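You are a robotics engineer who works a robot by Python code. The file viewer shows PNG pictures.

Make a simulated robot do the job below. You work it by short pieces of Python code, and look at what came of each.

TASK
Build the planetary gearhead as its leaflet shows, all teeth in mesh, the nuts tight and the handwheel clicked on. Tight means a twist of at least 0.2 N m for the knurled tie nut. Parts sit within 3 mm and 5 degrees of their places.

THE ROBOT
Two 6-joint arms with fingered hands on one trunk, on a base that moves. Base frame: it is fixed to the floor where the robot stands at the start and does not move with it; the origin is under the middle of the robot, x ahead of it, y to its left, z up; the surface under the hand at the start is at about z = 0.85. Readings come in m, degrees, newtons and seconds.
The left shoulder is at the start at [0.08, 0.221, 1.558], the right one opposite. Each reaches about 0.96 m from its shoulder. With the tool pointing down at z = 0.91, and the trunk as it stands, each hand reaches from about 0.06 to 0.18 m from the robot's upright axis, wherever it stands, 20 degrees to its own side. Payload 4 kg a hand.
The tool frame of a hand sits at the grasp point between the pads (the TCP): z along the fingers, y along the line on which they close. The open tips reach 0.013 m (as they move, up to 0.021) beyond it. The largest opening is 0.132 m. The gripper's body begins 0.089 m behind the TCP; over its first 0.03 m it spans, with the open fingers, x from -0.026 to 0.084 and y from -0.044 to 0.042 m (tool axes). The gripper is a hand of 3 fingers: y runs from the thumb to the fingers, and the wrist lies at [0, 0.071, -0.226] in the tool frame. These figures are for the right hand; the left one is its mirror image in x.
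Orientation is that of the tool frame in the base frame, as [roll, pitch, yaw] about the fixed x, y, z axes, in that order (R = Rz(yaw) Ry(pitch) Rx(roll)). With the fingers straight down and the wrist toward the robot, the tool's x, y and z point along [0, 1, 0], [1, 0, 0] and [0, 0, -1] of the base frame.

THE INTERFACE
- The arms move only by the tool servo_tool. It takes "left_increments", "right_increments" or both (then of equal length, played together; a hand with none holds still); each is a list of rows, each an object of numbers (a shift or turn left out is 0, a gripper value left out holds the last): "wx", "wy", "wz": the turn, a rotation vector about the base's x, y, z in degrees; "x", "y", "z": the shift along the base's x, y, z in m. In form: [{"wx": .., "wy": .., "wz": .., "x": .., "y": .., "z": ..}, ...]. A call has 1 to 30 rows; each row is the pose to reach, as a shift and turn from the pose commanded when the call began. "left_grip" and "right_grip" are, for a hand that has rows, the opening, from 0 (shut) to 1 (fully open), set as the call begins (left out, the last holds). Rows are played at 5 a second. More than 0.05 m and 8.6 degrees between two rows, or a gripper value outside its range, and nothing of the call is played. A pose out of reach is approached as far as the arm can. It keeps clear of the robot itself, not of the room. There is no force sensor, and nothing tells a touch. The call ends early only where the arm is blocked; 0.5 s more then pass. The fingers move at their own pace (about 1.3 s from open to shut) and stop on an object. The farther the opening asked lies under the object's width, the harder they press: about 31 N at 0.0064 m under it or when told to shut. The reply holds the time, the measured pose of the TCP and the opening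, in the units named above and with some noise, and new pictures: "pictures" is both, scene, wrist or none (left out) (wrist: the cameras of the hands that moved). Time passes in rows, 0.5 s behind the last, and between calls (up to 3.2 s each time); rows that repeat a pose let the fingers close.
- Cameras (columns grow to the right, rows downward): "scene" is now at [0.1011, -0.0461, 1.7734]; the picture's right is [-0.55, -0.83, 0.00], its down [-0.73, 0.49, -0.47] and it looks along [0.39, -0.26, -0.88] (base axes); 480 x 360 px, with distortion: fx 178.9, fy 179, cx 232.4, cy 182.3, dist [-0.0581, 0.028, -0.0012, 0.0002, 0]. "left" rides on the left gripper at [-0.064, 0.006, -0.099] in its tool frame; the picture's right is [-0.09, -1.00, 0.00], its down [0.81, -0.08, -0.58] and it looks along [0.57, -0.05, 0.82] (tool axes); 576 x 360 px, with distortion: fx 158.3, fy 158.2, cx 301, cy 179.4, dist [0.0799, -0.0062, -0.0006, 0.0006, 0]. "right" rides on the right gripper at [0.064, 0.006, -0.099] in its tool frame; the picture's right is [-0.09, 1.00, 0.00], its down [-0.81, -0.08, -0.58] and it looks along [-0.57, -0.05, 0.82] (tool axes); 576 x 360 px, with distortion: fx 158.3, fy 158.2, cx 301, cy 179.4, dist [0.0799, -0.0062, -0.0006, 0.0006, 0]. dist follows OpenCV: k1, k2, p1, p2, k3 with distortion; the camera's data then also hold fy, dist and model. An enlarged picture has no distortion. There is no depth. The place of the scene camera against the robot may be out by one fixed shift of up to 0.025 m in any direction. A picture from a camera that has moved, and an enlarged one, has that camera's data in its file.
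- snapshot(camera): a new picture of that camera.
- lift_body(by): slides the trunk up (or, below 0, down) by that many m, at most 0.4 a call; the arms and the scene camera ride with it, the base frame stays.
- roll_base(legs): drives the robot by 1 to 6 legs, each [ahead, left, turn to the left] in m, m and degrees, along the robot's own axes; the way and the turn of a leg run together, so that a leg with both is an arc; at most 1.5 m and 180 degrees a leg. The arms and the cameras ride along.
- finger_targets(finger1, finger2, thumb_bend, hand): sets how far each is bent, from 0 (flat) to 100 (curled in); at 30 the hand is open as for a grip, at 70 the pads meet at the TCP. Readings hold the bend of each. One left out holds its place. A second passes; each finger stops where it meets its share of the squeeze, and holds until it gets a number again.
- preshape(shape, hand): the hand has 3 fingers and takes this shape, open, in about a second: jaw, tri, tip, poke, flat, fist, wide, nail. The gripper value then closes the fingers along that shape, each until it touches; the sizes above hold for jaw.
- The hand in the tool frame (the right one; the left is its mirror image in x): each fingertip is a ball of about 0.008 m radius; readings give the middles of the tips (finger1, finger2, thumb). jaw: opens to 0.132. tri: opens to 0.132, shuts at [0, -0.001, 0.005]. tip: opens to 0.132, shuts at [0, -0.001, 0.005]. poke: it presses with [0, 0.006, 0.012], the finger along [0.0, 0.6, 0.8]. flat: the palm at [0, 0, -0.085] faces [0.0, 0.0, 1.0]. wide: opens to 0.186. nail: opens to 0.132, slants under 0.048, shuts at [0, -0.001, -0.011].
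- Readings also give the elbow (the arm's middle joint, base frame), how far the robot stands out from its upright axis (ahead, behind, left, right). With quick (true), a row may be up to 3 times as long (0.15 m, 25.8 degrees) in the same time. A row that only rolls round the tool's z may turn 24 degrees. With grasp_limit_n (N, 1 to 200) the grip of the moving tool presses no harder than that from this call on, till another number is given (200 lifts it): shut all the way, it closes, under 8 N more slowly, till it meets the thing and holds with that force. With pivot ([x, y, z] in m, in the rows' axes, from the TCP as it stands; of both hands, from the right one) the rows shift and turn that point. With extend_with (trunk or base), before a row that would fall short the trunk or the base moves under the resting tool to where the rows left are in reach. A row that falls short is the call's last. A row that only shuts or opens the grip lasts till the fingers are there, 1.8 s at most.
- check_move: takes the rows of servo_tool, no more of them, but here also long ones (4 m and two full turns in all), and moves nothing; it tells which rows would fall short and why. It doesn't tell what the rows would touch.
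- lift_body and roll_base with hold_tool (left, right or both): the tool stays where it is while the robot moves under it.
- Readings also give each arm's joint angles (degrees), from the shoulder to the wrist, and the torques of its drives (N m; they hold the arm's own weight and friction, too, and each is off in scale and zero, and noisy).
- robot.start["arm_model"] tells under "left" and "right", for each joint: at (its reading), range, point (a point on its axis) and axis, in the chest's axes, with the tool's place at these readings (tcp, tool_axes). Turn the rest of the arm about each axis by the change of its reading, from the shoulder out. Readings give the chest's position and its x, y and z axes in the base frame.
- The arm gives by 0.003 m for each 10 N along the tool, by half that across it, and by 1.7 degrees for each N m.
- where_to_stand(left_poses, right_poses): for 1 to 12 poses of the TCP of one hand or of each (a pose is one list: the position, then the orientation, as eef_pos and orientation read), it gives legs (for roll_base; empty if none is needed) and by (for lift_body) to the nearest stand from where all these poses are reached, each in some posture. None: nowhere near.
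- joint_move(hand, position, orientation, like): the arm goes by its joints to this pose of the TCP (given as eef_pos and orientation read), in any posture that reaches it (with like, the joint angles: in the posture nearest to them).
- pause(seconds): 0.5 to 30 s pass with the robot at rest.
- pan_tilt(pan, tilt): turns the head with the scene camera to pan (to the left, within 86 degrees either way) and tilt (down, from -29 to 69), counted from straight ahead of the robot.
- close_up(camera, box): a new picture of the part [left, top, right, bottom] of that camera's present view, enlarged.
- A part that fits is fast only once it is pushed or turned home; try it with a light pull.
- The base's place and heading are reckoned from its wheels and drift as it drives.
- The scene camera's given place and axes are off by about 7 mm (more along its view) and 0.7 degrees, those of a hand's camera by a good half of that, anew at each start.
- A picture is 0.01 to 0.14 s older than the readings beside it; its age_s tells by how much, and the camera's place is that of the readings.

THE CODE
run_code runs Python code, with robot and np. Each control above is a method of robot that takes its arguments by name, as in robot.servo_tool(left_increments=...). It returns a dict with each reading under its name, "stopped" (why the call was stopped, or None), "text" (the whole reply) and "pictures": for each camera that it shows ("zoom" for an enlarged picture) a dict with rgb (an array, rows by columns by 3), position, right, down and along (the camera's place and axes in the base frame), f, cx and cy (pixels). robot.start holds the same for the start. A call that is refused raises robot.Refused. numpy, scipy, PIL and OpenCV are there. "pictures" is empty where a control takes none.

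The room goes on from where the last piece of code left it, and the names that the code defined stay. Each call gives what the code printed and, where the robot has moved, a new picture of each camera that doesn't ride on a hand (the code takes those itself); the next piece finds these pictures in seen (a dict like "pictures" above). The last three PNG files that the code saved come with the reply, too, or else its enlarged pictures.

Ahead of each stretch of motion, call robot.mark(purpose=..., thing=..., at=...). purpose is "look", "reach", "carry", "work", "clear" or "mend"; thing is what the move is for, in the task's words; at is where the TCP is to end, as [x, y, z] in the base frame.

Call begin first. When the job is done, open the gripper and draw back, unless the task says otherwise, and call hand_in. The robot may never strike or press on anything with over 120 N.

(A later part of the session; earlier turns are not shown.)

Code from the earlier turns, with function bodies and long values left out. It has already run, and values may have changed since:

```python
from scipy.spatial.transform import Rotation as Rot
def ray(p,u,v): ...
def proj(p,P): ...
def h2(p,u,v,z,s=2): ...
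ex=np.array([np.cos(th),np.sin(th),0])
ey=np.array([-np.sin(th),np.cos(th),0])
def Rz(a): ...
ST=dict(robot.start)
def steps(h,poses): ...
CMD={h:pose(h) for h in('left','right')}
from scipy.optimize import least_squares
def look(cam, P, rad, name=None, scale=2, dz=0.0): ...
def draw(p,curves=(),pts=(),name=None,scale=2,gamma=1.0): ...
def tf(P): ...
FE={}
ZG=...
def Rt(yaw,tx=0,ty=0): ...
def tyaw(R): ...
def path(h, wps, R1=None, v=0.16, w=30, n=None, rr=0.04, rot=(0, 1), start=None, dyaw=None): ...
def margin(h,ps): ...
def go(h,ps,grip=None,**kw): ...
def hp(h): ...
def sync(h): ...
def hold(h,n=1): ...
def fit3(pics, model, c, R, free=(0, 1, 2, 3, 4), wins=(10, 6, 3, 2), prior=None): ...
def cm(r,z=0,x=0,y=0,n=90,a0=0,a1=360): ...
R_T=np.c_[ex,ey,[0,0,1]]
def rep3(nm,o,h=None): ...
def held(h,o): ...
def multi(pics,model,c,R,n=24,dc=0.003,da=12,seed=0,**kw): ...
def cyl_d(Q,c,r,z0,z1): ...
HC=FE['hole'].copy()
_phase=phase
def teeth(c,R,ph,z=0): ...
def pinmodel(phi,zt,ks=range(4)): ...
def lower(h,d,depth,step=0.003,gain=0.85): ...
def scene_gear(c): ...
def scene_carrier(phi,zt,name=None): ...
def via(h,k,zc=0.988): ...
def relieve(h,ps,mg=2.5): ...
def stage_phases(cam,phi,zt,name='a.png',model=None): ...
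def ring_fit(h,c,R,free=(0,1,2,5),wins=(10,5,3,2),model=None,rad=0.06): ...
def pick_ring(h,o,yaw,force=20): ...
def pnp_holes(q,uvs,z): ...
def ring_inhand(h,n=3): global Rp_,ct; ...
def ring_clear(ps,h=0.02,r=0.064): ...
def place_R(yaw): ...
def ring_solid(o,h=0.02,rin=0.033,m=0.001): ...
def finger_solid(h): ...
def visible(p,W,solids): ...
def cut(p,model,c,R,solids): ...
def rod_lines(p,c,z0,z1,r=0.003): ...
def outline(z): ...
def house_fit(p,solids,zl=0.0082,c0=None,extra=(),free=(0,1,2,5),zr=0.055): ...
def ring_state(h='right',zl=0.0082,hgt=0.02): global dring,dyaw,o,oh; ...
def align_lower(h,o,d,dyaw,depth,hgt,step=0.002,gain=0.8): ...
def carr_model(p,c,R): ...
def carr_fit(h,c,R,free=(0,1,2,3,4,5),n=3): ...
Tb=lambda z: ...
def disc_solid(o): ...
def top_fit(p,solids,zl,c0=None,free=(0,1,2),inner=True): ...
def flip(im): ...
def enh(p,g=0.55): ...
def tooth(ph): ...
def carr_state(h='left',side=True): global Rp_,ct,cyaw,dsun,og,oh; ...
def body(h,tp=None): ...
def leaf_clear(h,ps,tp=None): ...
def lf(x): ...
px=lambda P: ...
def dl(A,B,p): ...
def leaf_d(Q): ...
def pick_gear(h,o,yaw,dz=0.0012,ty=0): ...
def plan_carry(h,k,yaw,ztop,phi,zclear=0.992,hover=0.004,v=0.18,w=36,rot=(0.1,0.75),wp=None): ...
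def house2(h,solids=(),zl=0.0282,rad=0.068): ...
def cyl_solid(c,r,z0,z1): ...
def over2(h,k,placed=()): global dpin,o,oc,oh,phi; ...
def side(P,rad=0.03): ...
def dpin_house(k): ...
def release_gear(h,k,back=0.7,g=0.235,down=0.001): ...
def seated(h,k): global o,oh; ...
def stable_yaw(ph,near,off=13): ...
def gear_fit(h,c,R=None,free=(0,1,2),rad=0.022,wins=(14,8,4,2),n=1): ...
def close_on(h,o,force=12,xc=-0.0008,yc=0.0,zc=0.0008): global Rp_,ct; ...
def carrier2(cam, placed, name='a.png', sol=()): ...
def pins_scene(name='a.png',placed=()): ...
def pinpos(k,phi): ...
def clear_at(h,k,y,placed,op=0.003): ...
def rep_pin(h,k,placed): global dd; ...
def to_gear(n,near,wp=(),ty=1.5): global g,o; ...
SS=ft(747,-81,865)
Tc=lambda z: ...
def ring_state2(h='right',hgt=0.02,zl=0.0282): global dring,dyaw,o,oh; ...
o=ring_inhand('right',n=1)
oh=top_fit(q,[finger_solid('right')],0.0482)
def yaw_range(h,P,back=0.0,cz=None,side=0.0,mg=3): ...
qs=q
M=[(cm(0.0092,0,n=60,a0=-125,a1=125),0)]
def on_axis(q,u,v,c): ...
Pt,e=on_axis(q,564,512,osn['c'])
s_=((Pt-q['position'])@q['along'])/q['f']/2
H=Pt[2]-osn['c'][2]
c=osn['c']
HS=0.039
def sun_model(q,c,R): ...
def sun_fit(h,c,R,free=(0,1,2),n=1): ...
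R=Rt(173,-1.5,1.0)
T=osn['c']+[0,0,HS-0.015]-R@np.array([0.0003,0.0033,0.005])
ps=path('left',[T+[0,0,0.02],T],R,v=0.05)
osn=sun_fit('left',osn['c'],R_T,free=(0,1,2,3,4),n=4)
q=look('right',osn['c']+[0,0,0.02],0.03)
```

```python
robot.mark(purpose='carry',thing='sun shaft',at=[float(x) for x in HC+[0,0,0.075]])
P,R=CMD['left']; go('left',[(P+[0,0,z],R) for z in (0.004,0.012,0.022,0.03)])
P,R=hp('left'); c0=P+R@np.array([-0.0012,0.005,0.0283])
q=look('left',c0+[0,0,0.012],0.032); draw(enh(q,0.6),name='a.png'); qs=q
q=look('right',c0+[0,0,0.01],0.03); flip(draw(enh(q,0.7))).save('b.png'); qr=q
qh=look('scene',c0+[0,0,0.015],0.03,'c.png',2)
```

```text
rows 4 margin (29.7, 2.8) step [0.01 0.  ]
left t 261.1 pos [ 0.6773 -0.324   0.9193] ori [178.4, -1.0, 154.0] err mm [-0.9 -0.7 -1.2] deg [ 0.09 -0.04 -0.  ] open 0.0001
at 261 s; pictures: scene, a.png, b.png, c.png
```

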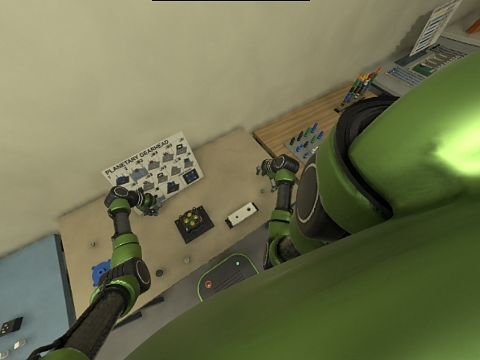

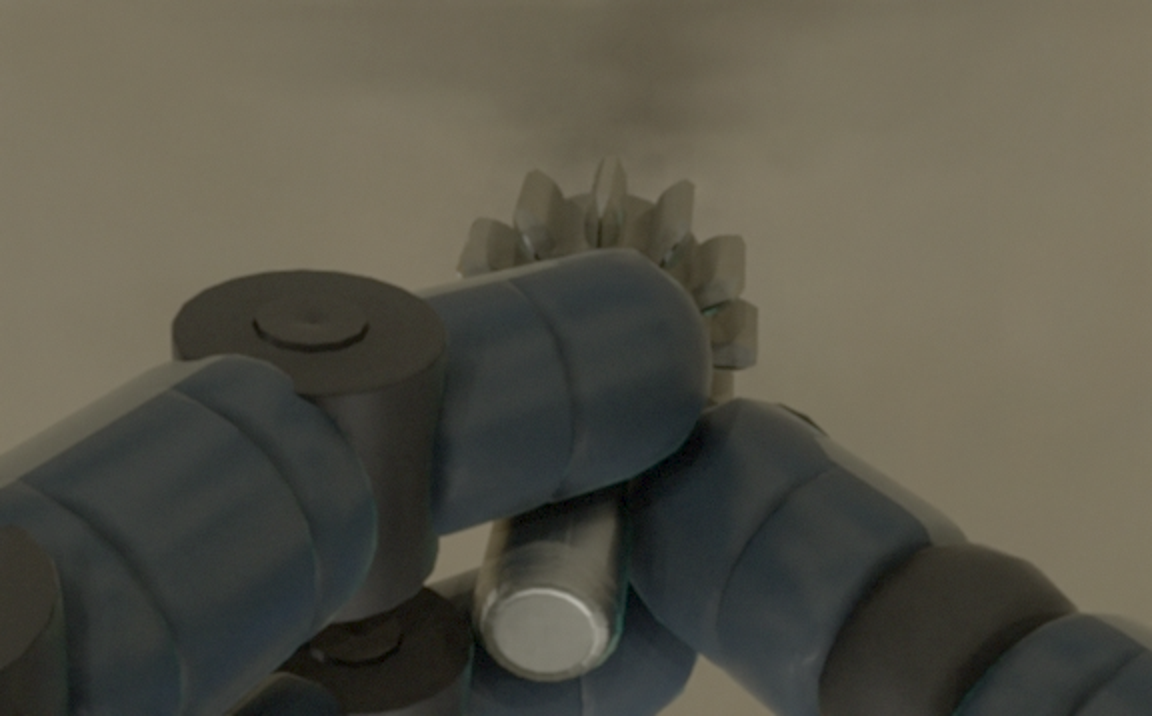

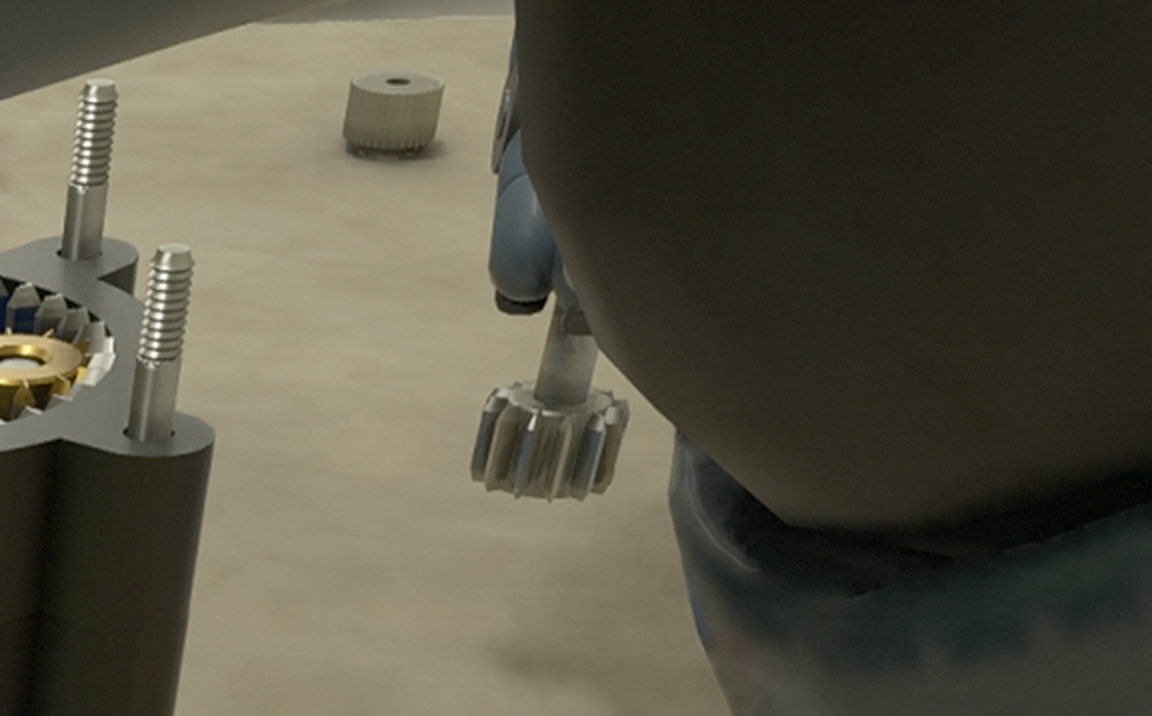

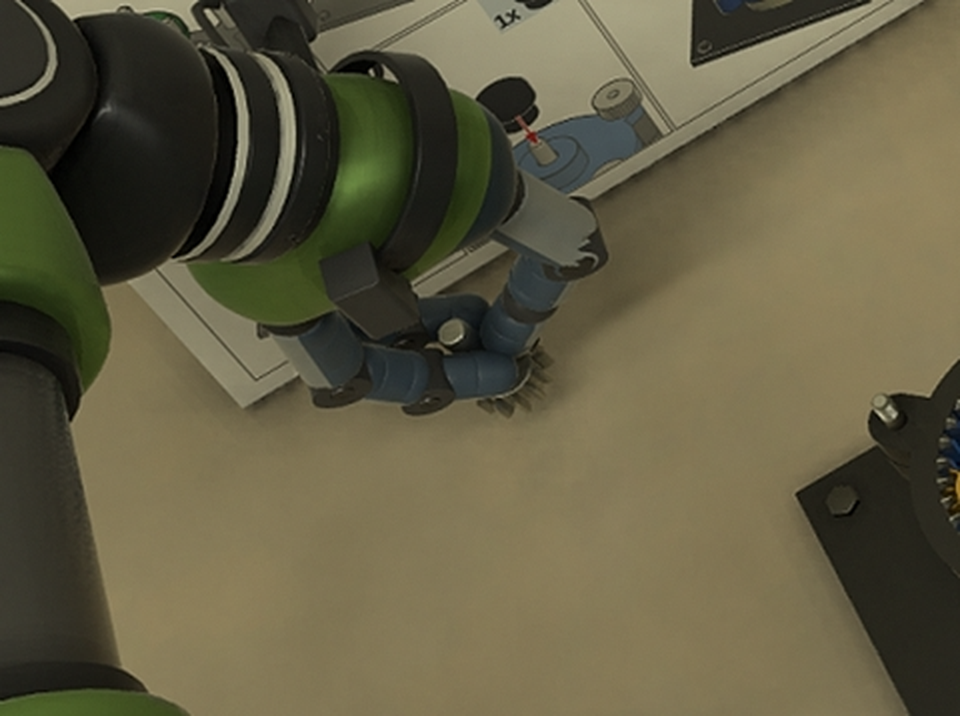

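```python
def sunM(az):
    # silhouette pieces of the teeth that face the camera, part axes, a tooth at 0
    M=[]
    for k in range(12):
        a=np.radians(30*k)
        if np.cos(a-np.radians(az))<-0.1: continue
        u=np.array([np.cos(a),np.sin(a),0]); w=np.array([-np.sin(a),np.cos(a),0]); M.append((k,u,w))
    return M
q=qs; P,R=hp('left'); c0=P+R@np.array([-0.0012,0.004,0.0283]); v=q['position']-c0; az=np.degrees(np.arctan2(v@ey,v@ex)); print('az',az)
tp_=[((610,157),0,-0.0105),((689,181),-1,-0.0105),((741,237),-2,-0.0105),((535,170),1,-0.0105),((476,220),2,-0.0105),((459,268),2,-0.0028),((755,358),-3,-0.0028)]
ftop=fit3([q],[(cm(0.00355,0,n=48),0)],h2(q,547,630,c0[2]+HS),R_T,free=(0,1),wins=(6,3,2)); uvt=proj(q,ftop['c'])[0]; print(uvt*2+.5,ftop['n'])
def pose_of(x): return c0+x[:3]*1e-3,Rot.from_rotvec(np.radians(x[3])*ex+np.radians(x[4])*ey).as_matrix()@Rz(np.radians(x[5]))@R_T
def f(x):
    c,Rs=pose_of(x); r=[]
    for (u,v_),k,z in tp_: r+=list((proj(q,c+Rs@[0.0135*np.cos(np.radians(30*k)),0.0135*np.sin(np.radians(30*k)),z])[0]+0.5)*2-0.5-[u,v_])
    r+=list((proj(q,c+Rs@[0,0,HS])[0]-uvt)*4); r.append((R.T@(c-P))[2]*1e3*3-28.3*3); return np.array(r)
s=least_squares(f,[0,0,0,0,0,-4.]); print(s.x.round(2),s.fun.round(1)); c,Rs=pose_of(s.x); osn=dict(c=c,R=Rs,n=0,N=0,rms=0); rep3('sun',osn,'left')
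def sun_curves(c,Rs): return [c+m@Rs.T for m in (cm(0.0135,-0.0105),cm(0.0135,-0.0028),cm(0.005,0.0),cm(0.00355,HS),np.concatenate([np.c_[np.full(12,0.0135*np.cos(a)),np.full(12,0.0135*np.sin(a)),np.linspace(-0.0105,-0.0028,12)] for a in np.radians(np.arange(12)*30)]),np.c_[np.zeros((40,2)),np.linspace(-0.013,HS,40)])]
draw(enh(q,0.6),sun_curves(c,Rs),name='a.png'); flip(draw(enh(qr,0.7),sun_curves(c,Rs),scale=4)).crop((800,500,1500,1100)).save('b.png')
```

```text
az -6.390704750155043
[546.30848748 630.51243715] 28
[-1.12  0.26  0.71 -2.46  1.07 -3.52] [ 0.7  0.8 -0.8  2.   0.1  3.5 -3.   3.1 -0.2  3.4  3.7 -8.4 -0.1 -6.6
 -0.2  0.8 -2.1]
sun [746.58, -81.16, 892.78] tilt(d,l) [1.07 2.46] yaw -3.54 n 0/0 rms 0.00 | in tool [-0.07  3.76 27.6 ] axis [0.15 4.09]
at 261 s; pictures: a.png, b.png
```

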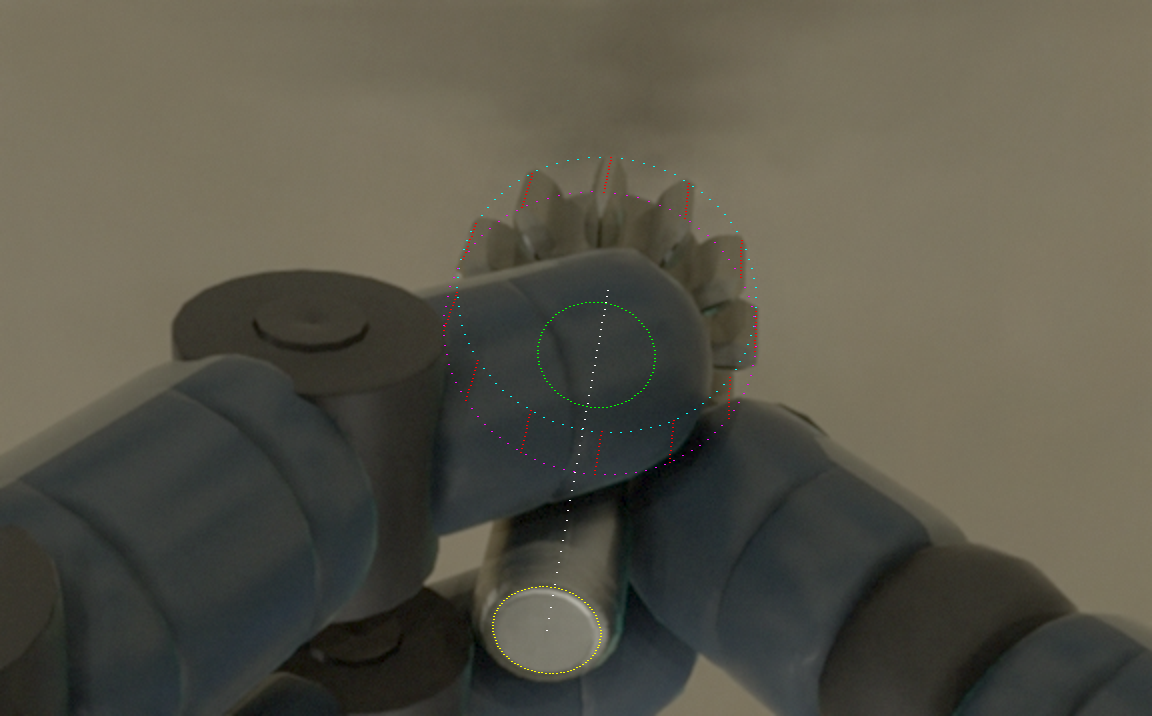

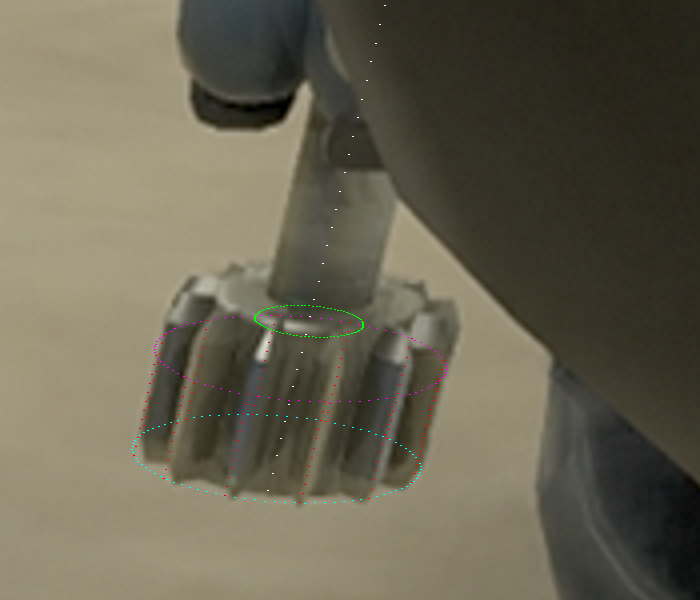

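```python
ct,Rp_=held('left',osn); sync('left'); P,R=CMD['left']
R2=place_R(-7.2); print(tyaw(R2)); Tc=lambda z:np.r_[(HC+0.0005*ex)[:2],z]-R2@ct
ps=path('left',[np.r_[P[:2]-0.01*ex[:2],1.016],Tc(1.016-0.0276),Tc(HC[2]+0.047+0.0035+0.013)],R2,v=0.14,rot=(0,0.6),rr=0.03); ps=ps+[ps[-1]]
Mg=cm(0.0135,-0.013,n=24); print(len(ps),'gear-rod',round(1e3*min(cyl_d(p_+(ct+Mg@Rp_.T)@R_.T,FE[n],0.003,0.85,0.9635).min() for p_,R_ in ps for n in ZG['t']),1),margin('left',ps),steps('left',ps),leaf_clear('left',ps))
go('left',ps)
def sun_state(h='left'):
    global o,oh,dsun
    P,R=hp(h); o=dict(c=P+R@ct,R=R@Rp_); q=look(h,HC+[0,0,0.05],0.068); sol=[finger_solid(h),cyl_solid(o['c'],0.0145,-0.014,0.001),cyl_solid(o['c'],0.006,0,0.04)]
    oh=top_fit(q,sol,0.0482); rep3('house',oh); bot=o['c']-0.013*o['R'][:,2]; dsun=oh['c']+[0,0,0.047]-bot
    print('sun bottom - planets top',-tf(dsun),'hand-house',tf(P)-tf(oh['c']),ST[h+'_joint torques']); a=draw(enh(q,0.6),oh['curves']); a.save('c.png')
    q=look(h,o['c']+[0,0,0.012],0.036); draw(enh(q,0.6),sun_curves(o['c'],o['R']),name='a.png'); side(HC+[0,0,0.05],0.03)
sun_state()
```

```text
169.27828737957566
16 gear-rod 12.0 (15.7, 5.9) (np.float64(0.027018653306192148), np.float64(0.6746042427511633)) 52.1
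rows 16 margin (15.7, 5.9) step [0.027 0.675]
left t 264.6 pos [ 0.4904 -0.4094  0.9864] ori [176.1, -0.5, 150.3] err mm [ 0.4  3.  -1.4] deg [0.01 0.4  0.02] open 0.0001
house [598.08, -226.26, 895.23] tilt(d,l) [0. 0.] yaw 0.00 n 232/346 rms 0.37
sun bottom - planets top [-0.09  4.07  4.59] hand-house [-0.88 -1.47 91.86] [0.33, 9.56, 0.47, 5.88, 0.55, 0.28, 0.08]
at 265 s; pictures: scene, c.png, a.png, b.png
```

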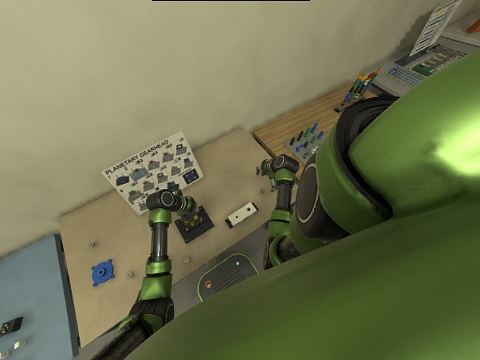

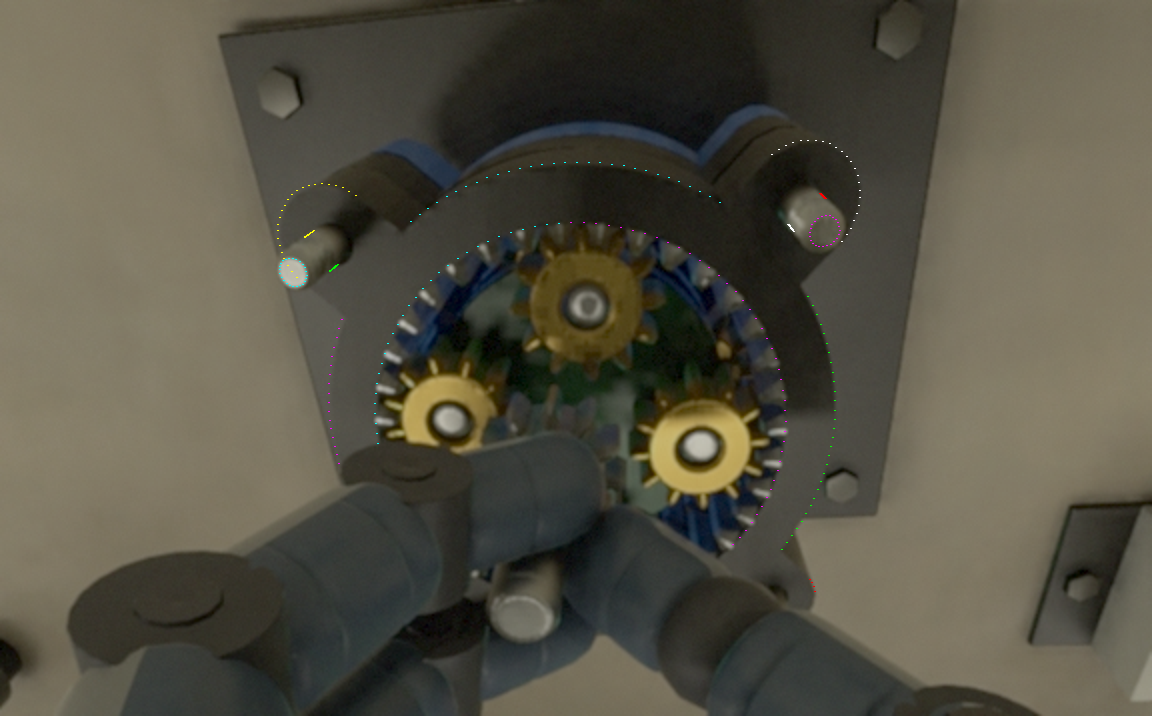

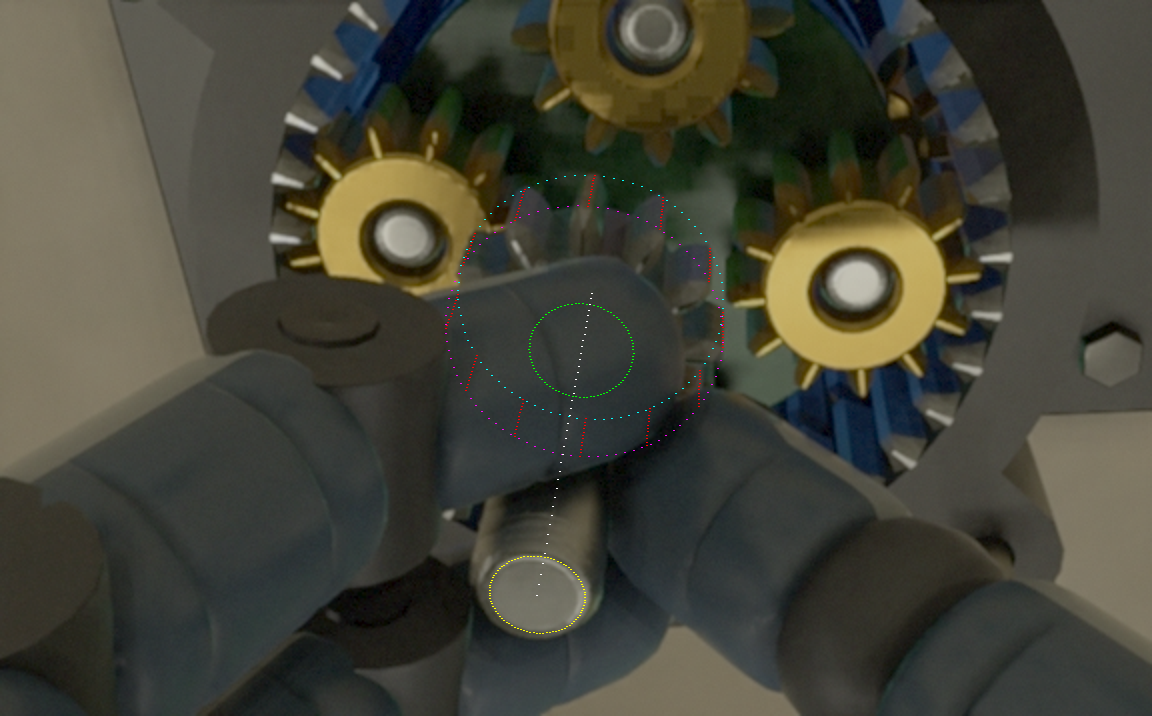

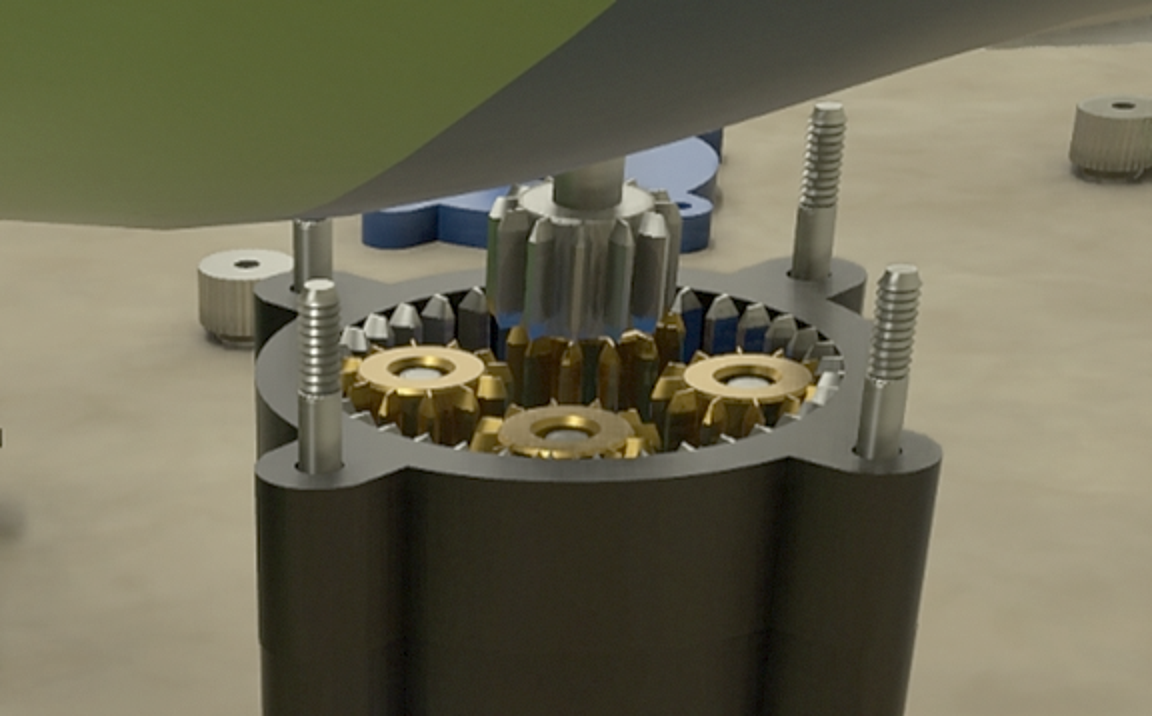

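```python
P,R=CMD['left']; T=(P+np.r_[dsun[:2]*0.8,-0.0012]+0.0002*ex,R); go('left',[T,T]); sun_state()
```

```text
rows 2 margin (28.7, 1.2) step [0.003 0.   ]
left t 265.2 pos [ 0.4893 -0.4139  0.9844] ori [176.0, -0.6, 150.3] err mm [ 0.1  1.6 -2.2] deg [0.14 0.43 0.02] open 0.0001
house [598.54, -226.71, 894.8] tilt(d,l) [0. 0.] yaw 0.00 n 235/340 rms 0.43
sun bottom - planets top [-0.15  0.58  2.6 ] hand-house [-0.85 -5.   89.87] [-0.4, 10.59, 0.61, 5.87, 0.46, 0.28, 0.14]
at 265 s; pictures: scene, c.png, a.png, b.png
```

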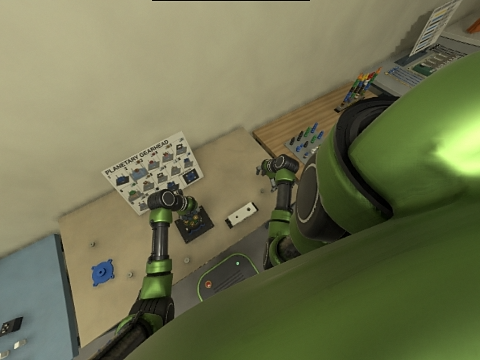

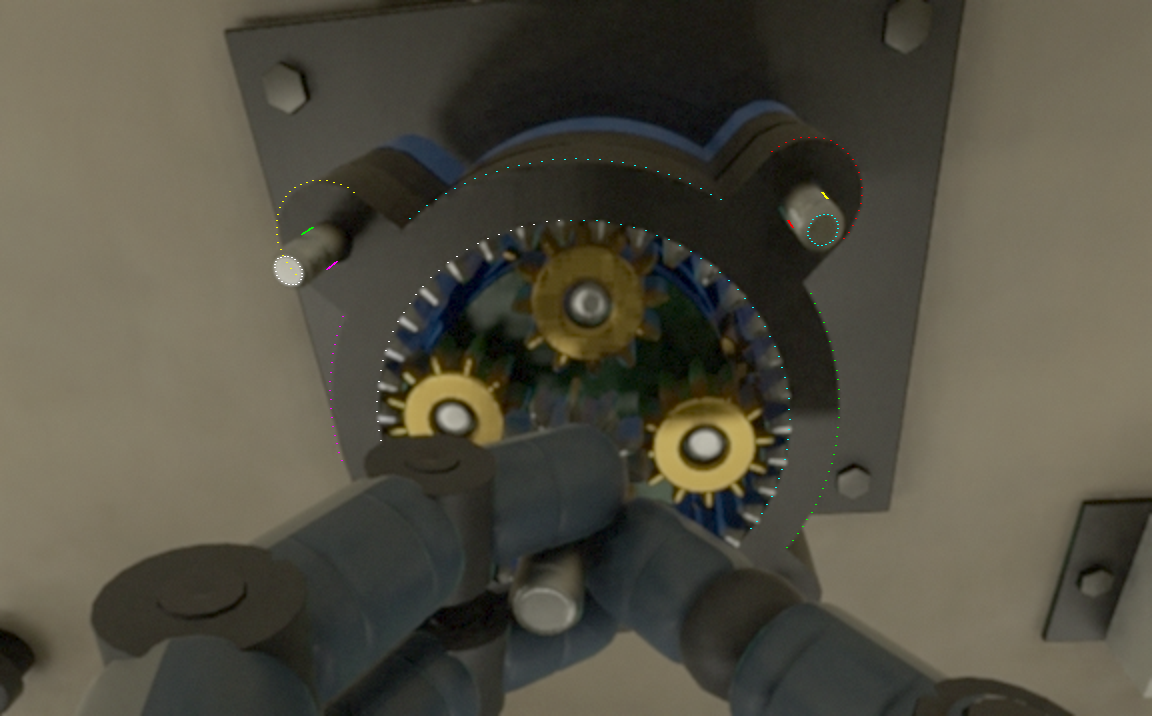

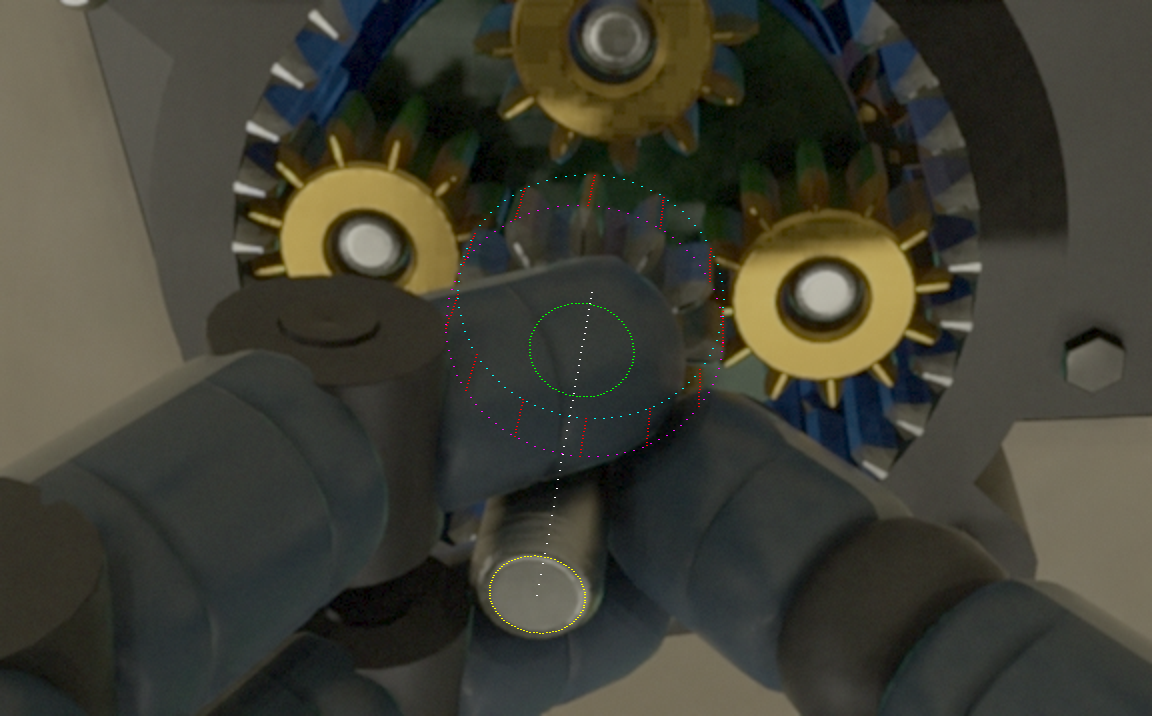

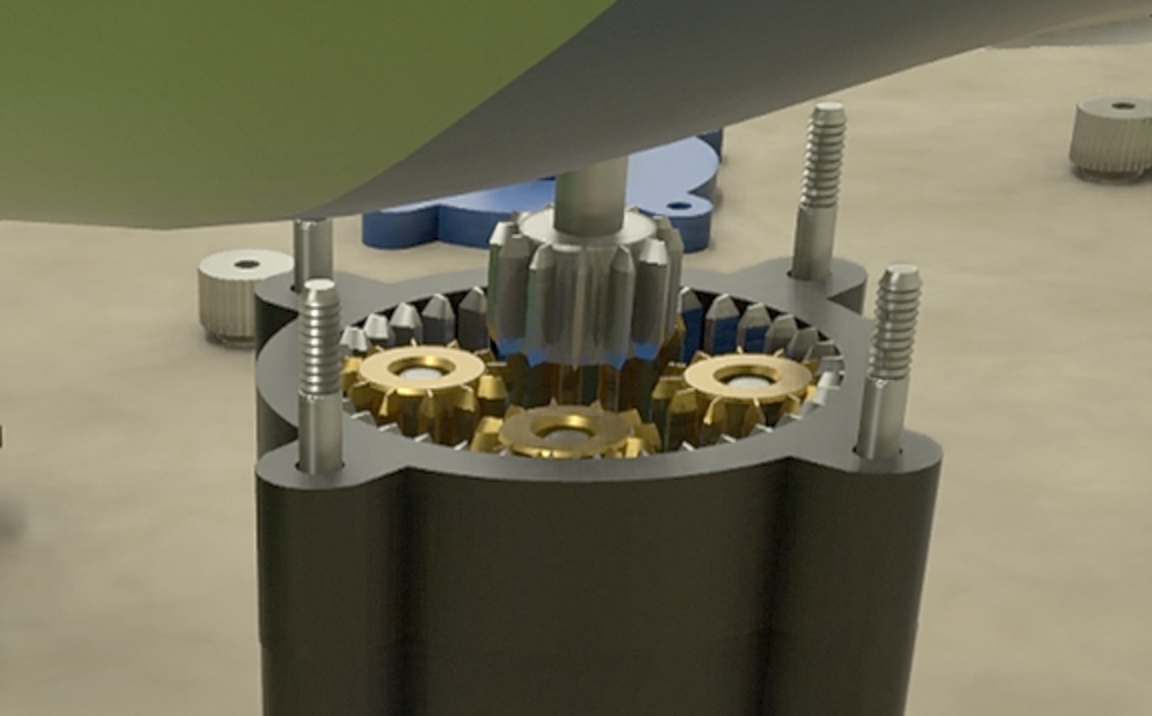

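```python
lower('left',dsun+0.0005*ex,0.008,step=0.0016,gain=0.6); sun_state()
```

```text
rows 6 margin (28.8, 0.8) step [0.002 0.   ]
left t 266.6 pos [ 0.4886 -0.415   0.9783] ori [176.1, -0.6, 150.4] err mm [-0.8  1.  -0.3] deg [0.06 0.48 0.12] open 0.0001
house [597.59, -225.93, 895.67] tilt(d,l) [0. 0.] yaw 0.00 n 225/342 rms 0.40
sun bottom - planets top [ 0.55 -1.58 -4.03] hand-house [-0.17 -7.13 83.25] [-0.22, 10.77, 0.62, 5.74, 0.49, 0.27, 0.07]
at 267 s; pictures: scene, c.png, a.png, b.png
```

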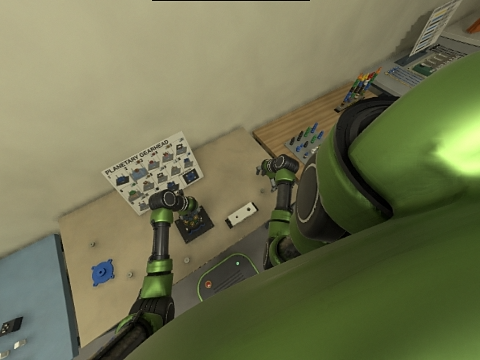

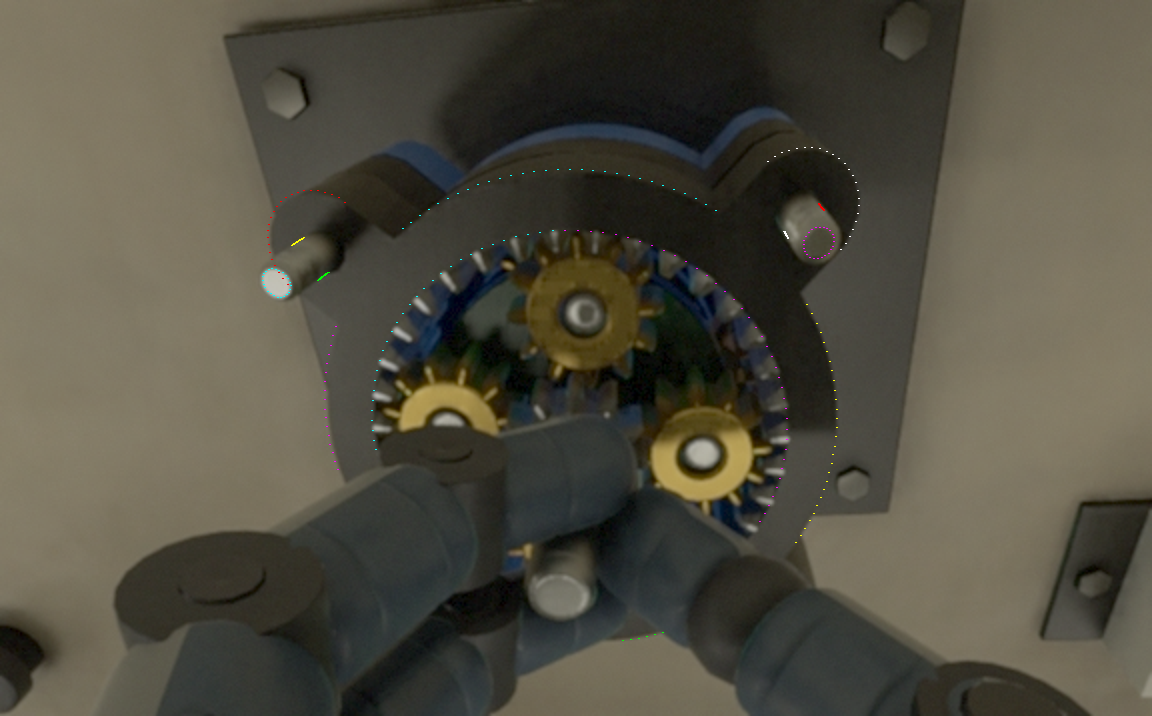

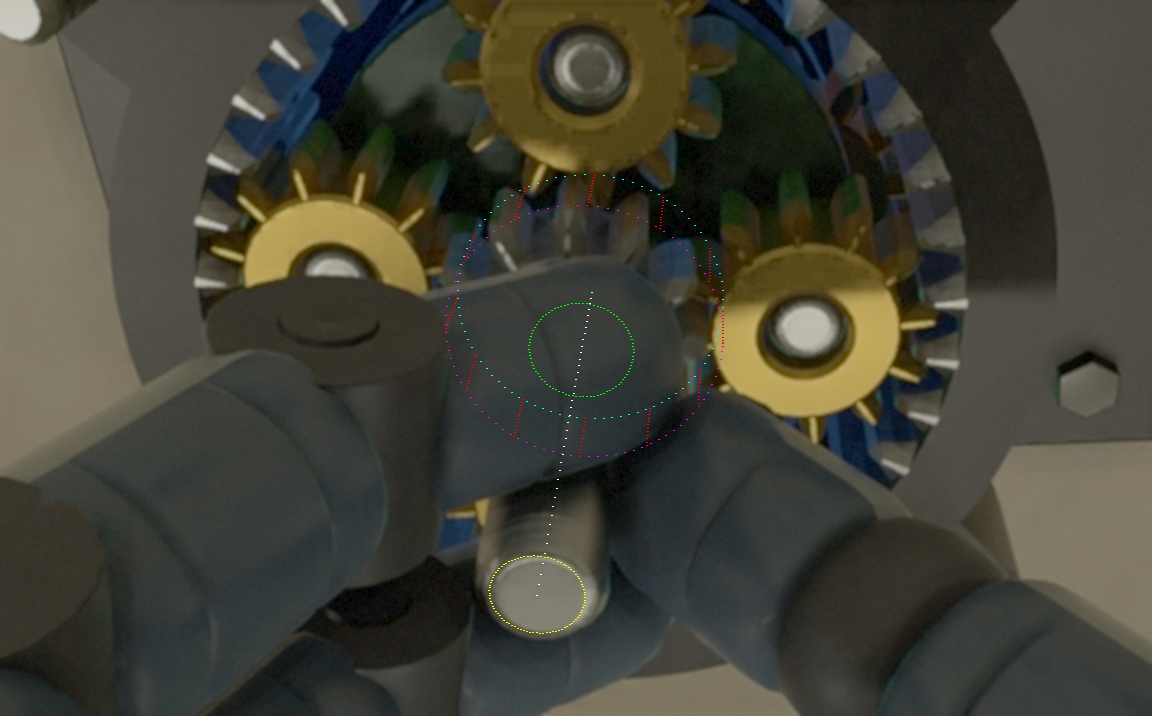

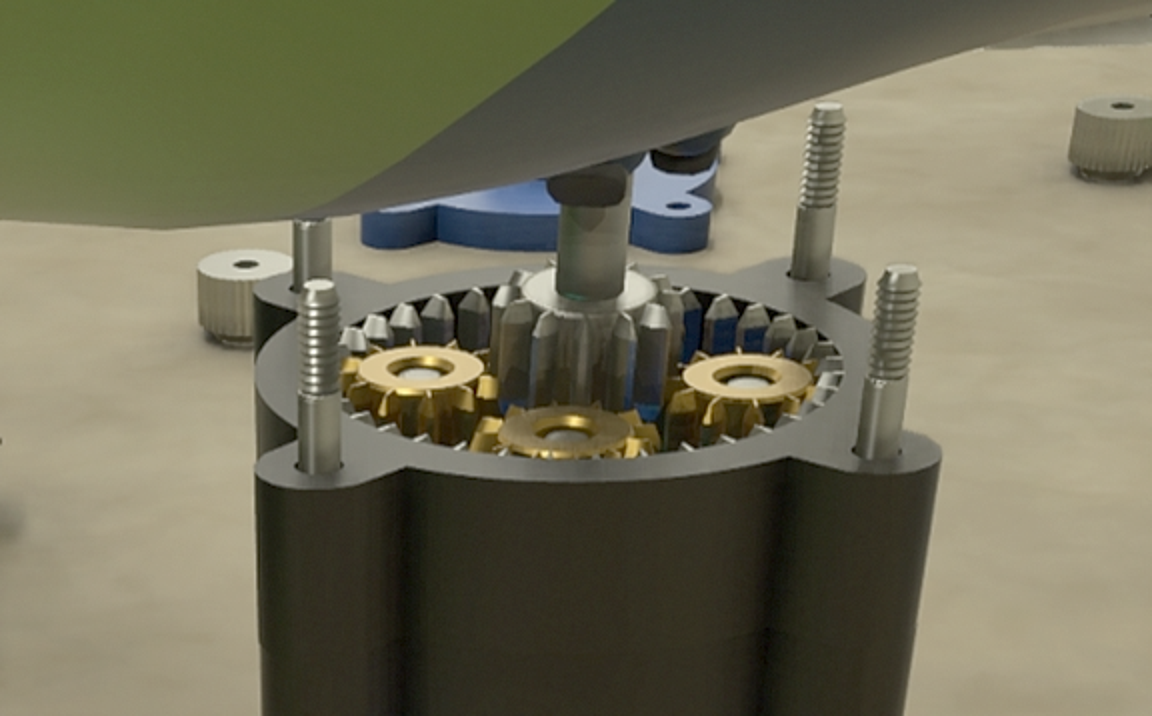

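```python
lower('left',dsun+0.0004*ex,0.0078,step=0.002,gain=0.7); sun_state()
```

```text
rows 5 margin (29.8, 0.6) step [0.002 0.   ]
left t 268.0 pos [ 0.4896 -0.4143  0.9696] ori [176.1, -0.7, 150.4] err mm [-0.1  0.6 -1.2] deg [0.11 0.57 0.12] open 0.0001
house [597.75, -226.19, 894.18] tilt(d,l) [0. 0.] yaw 0.00 n 221/346 rms 0.42
sun bottom - planets top [  1.03  -0.63 -11.03] hand-house [ 0.34 -6.16 76.26] [-0.1, 10.81, 0.48, 5.84, 0.48, 0.29, 0.07]
at 268 s; pictures: scene, c.png, a.png, b.png
```

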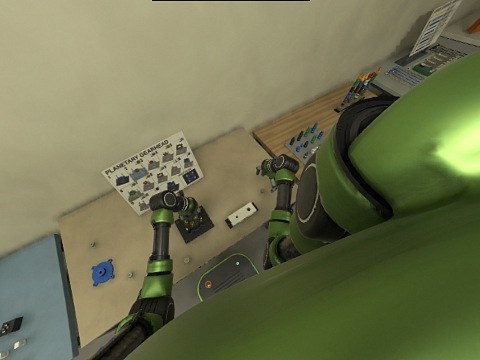

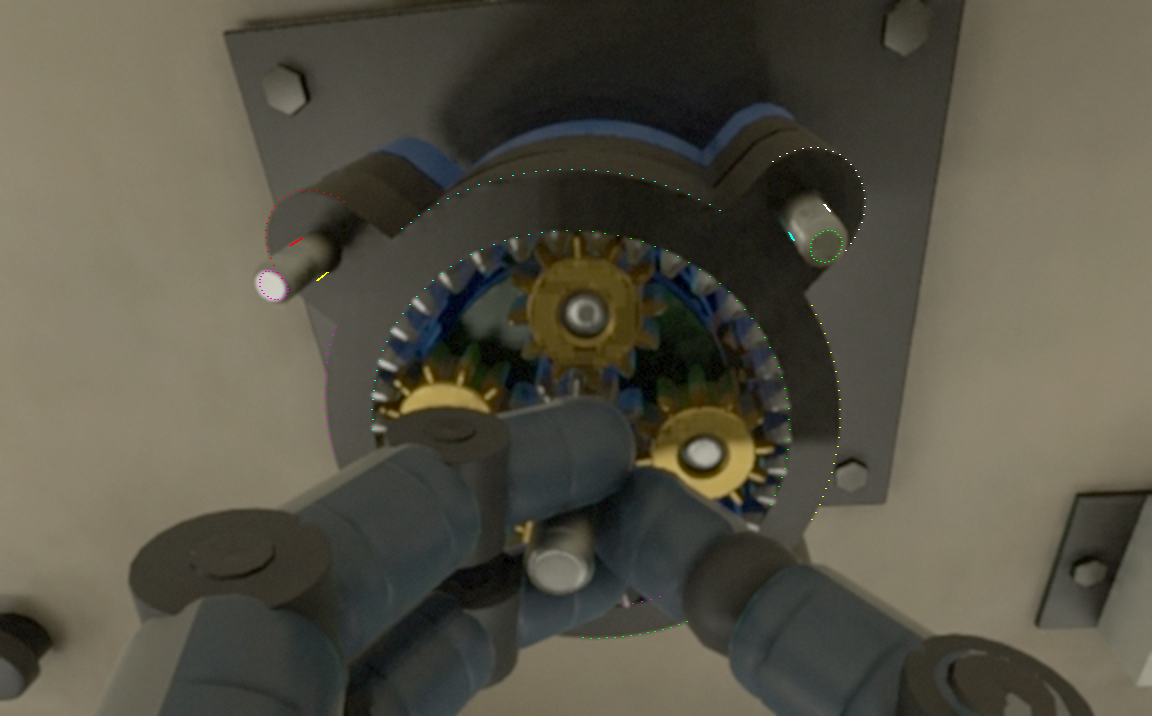

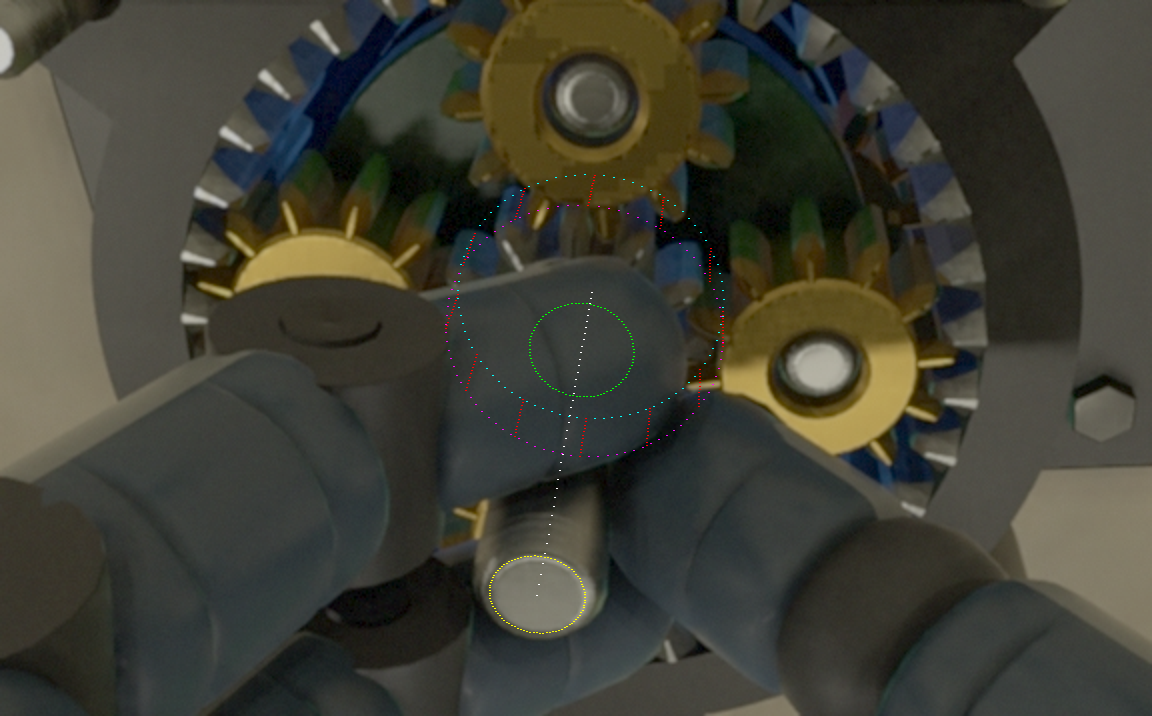

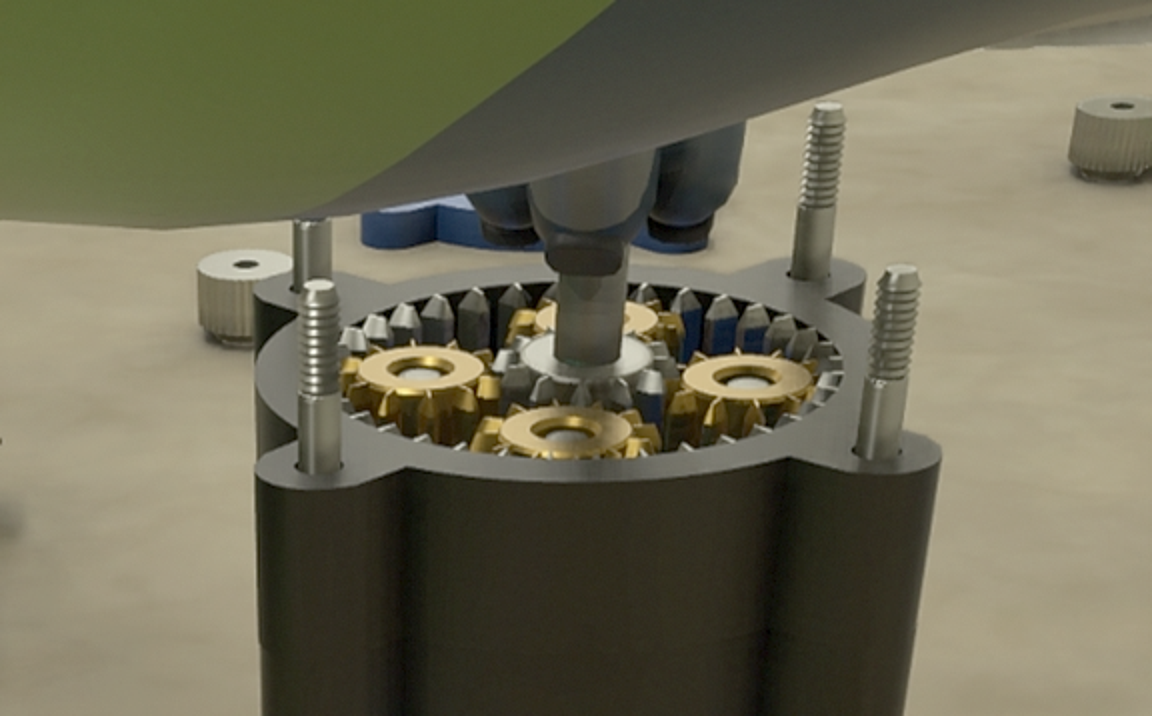

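```python
P,R=CMD['left']; T=(P+[0,0,-0.002]+0.0003*ey,R); go('left',[T,T])
robot.mark(purpose='clear',thing='sun shaft',at=[float(x) for x in T[0]])
go('left',[T,T,T],grip=0.18)
q=look('left',HC+[0,0,0.05],0.068); oh=top_fit(q,[finger_solid('left'),cyl_solid(HC,0.006,0,0.09)],0.0482); rep3('house',oh); draw(enh(q,0.6),oh['curves'],name='c.png')
osn=sun_fit('left',oh['c']+[0,0,0.0475],R_T,free=(0,1,2,3,4),n=4); print('sun hub - floor',tf(osn['c'])-tf(oh['c'])); side(HC+[0,0,0.05],0.03)
```

```text
rows 2 margin (31.0, 0.9) step [0.002 0.   ]
left t 268.7 pos [ 0.4884 -0.4149  0.9688] ori [176.1, -0.6, 150.4] err mm [-1.4 -0.3  0. ] deg [0.06 0.48 0.12] open 0.0001
rows 3 margin (31.0, 0.5) step [0. 0.]
left t 270.1 pos [ 0.4894 -0.4137  0.9668] ori [176.1, -0.7, 150.4] err mm [-0.4  0.9 -2. ] deg [0.11 0.57 0.12] open 0.0234
house [597.58, -226.22, 894.49] tilt(d,l) [0. 0.] yaw 0.00 n 302/409 rms 0.43
sun [598.96, -225.59, 942.13] tilt(d,l) [ 0.32 -0.05] yaw -0.00 n 80/114 rms 0.30 | in tool [ 0.07  4.9  25.67] axis [0.29 3.9 ]
phase 24.2 0.051 shaft at tip height [0.18 6.31 5.  ]
sun hub - floor [ 1.38  0.63 47.64]
at 270 s; pictures: scene, c.png, a.png, b.png
```

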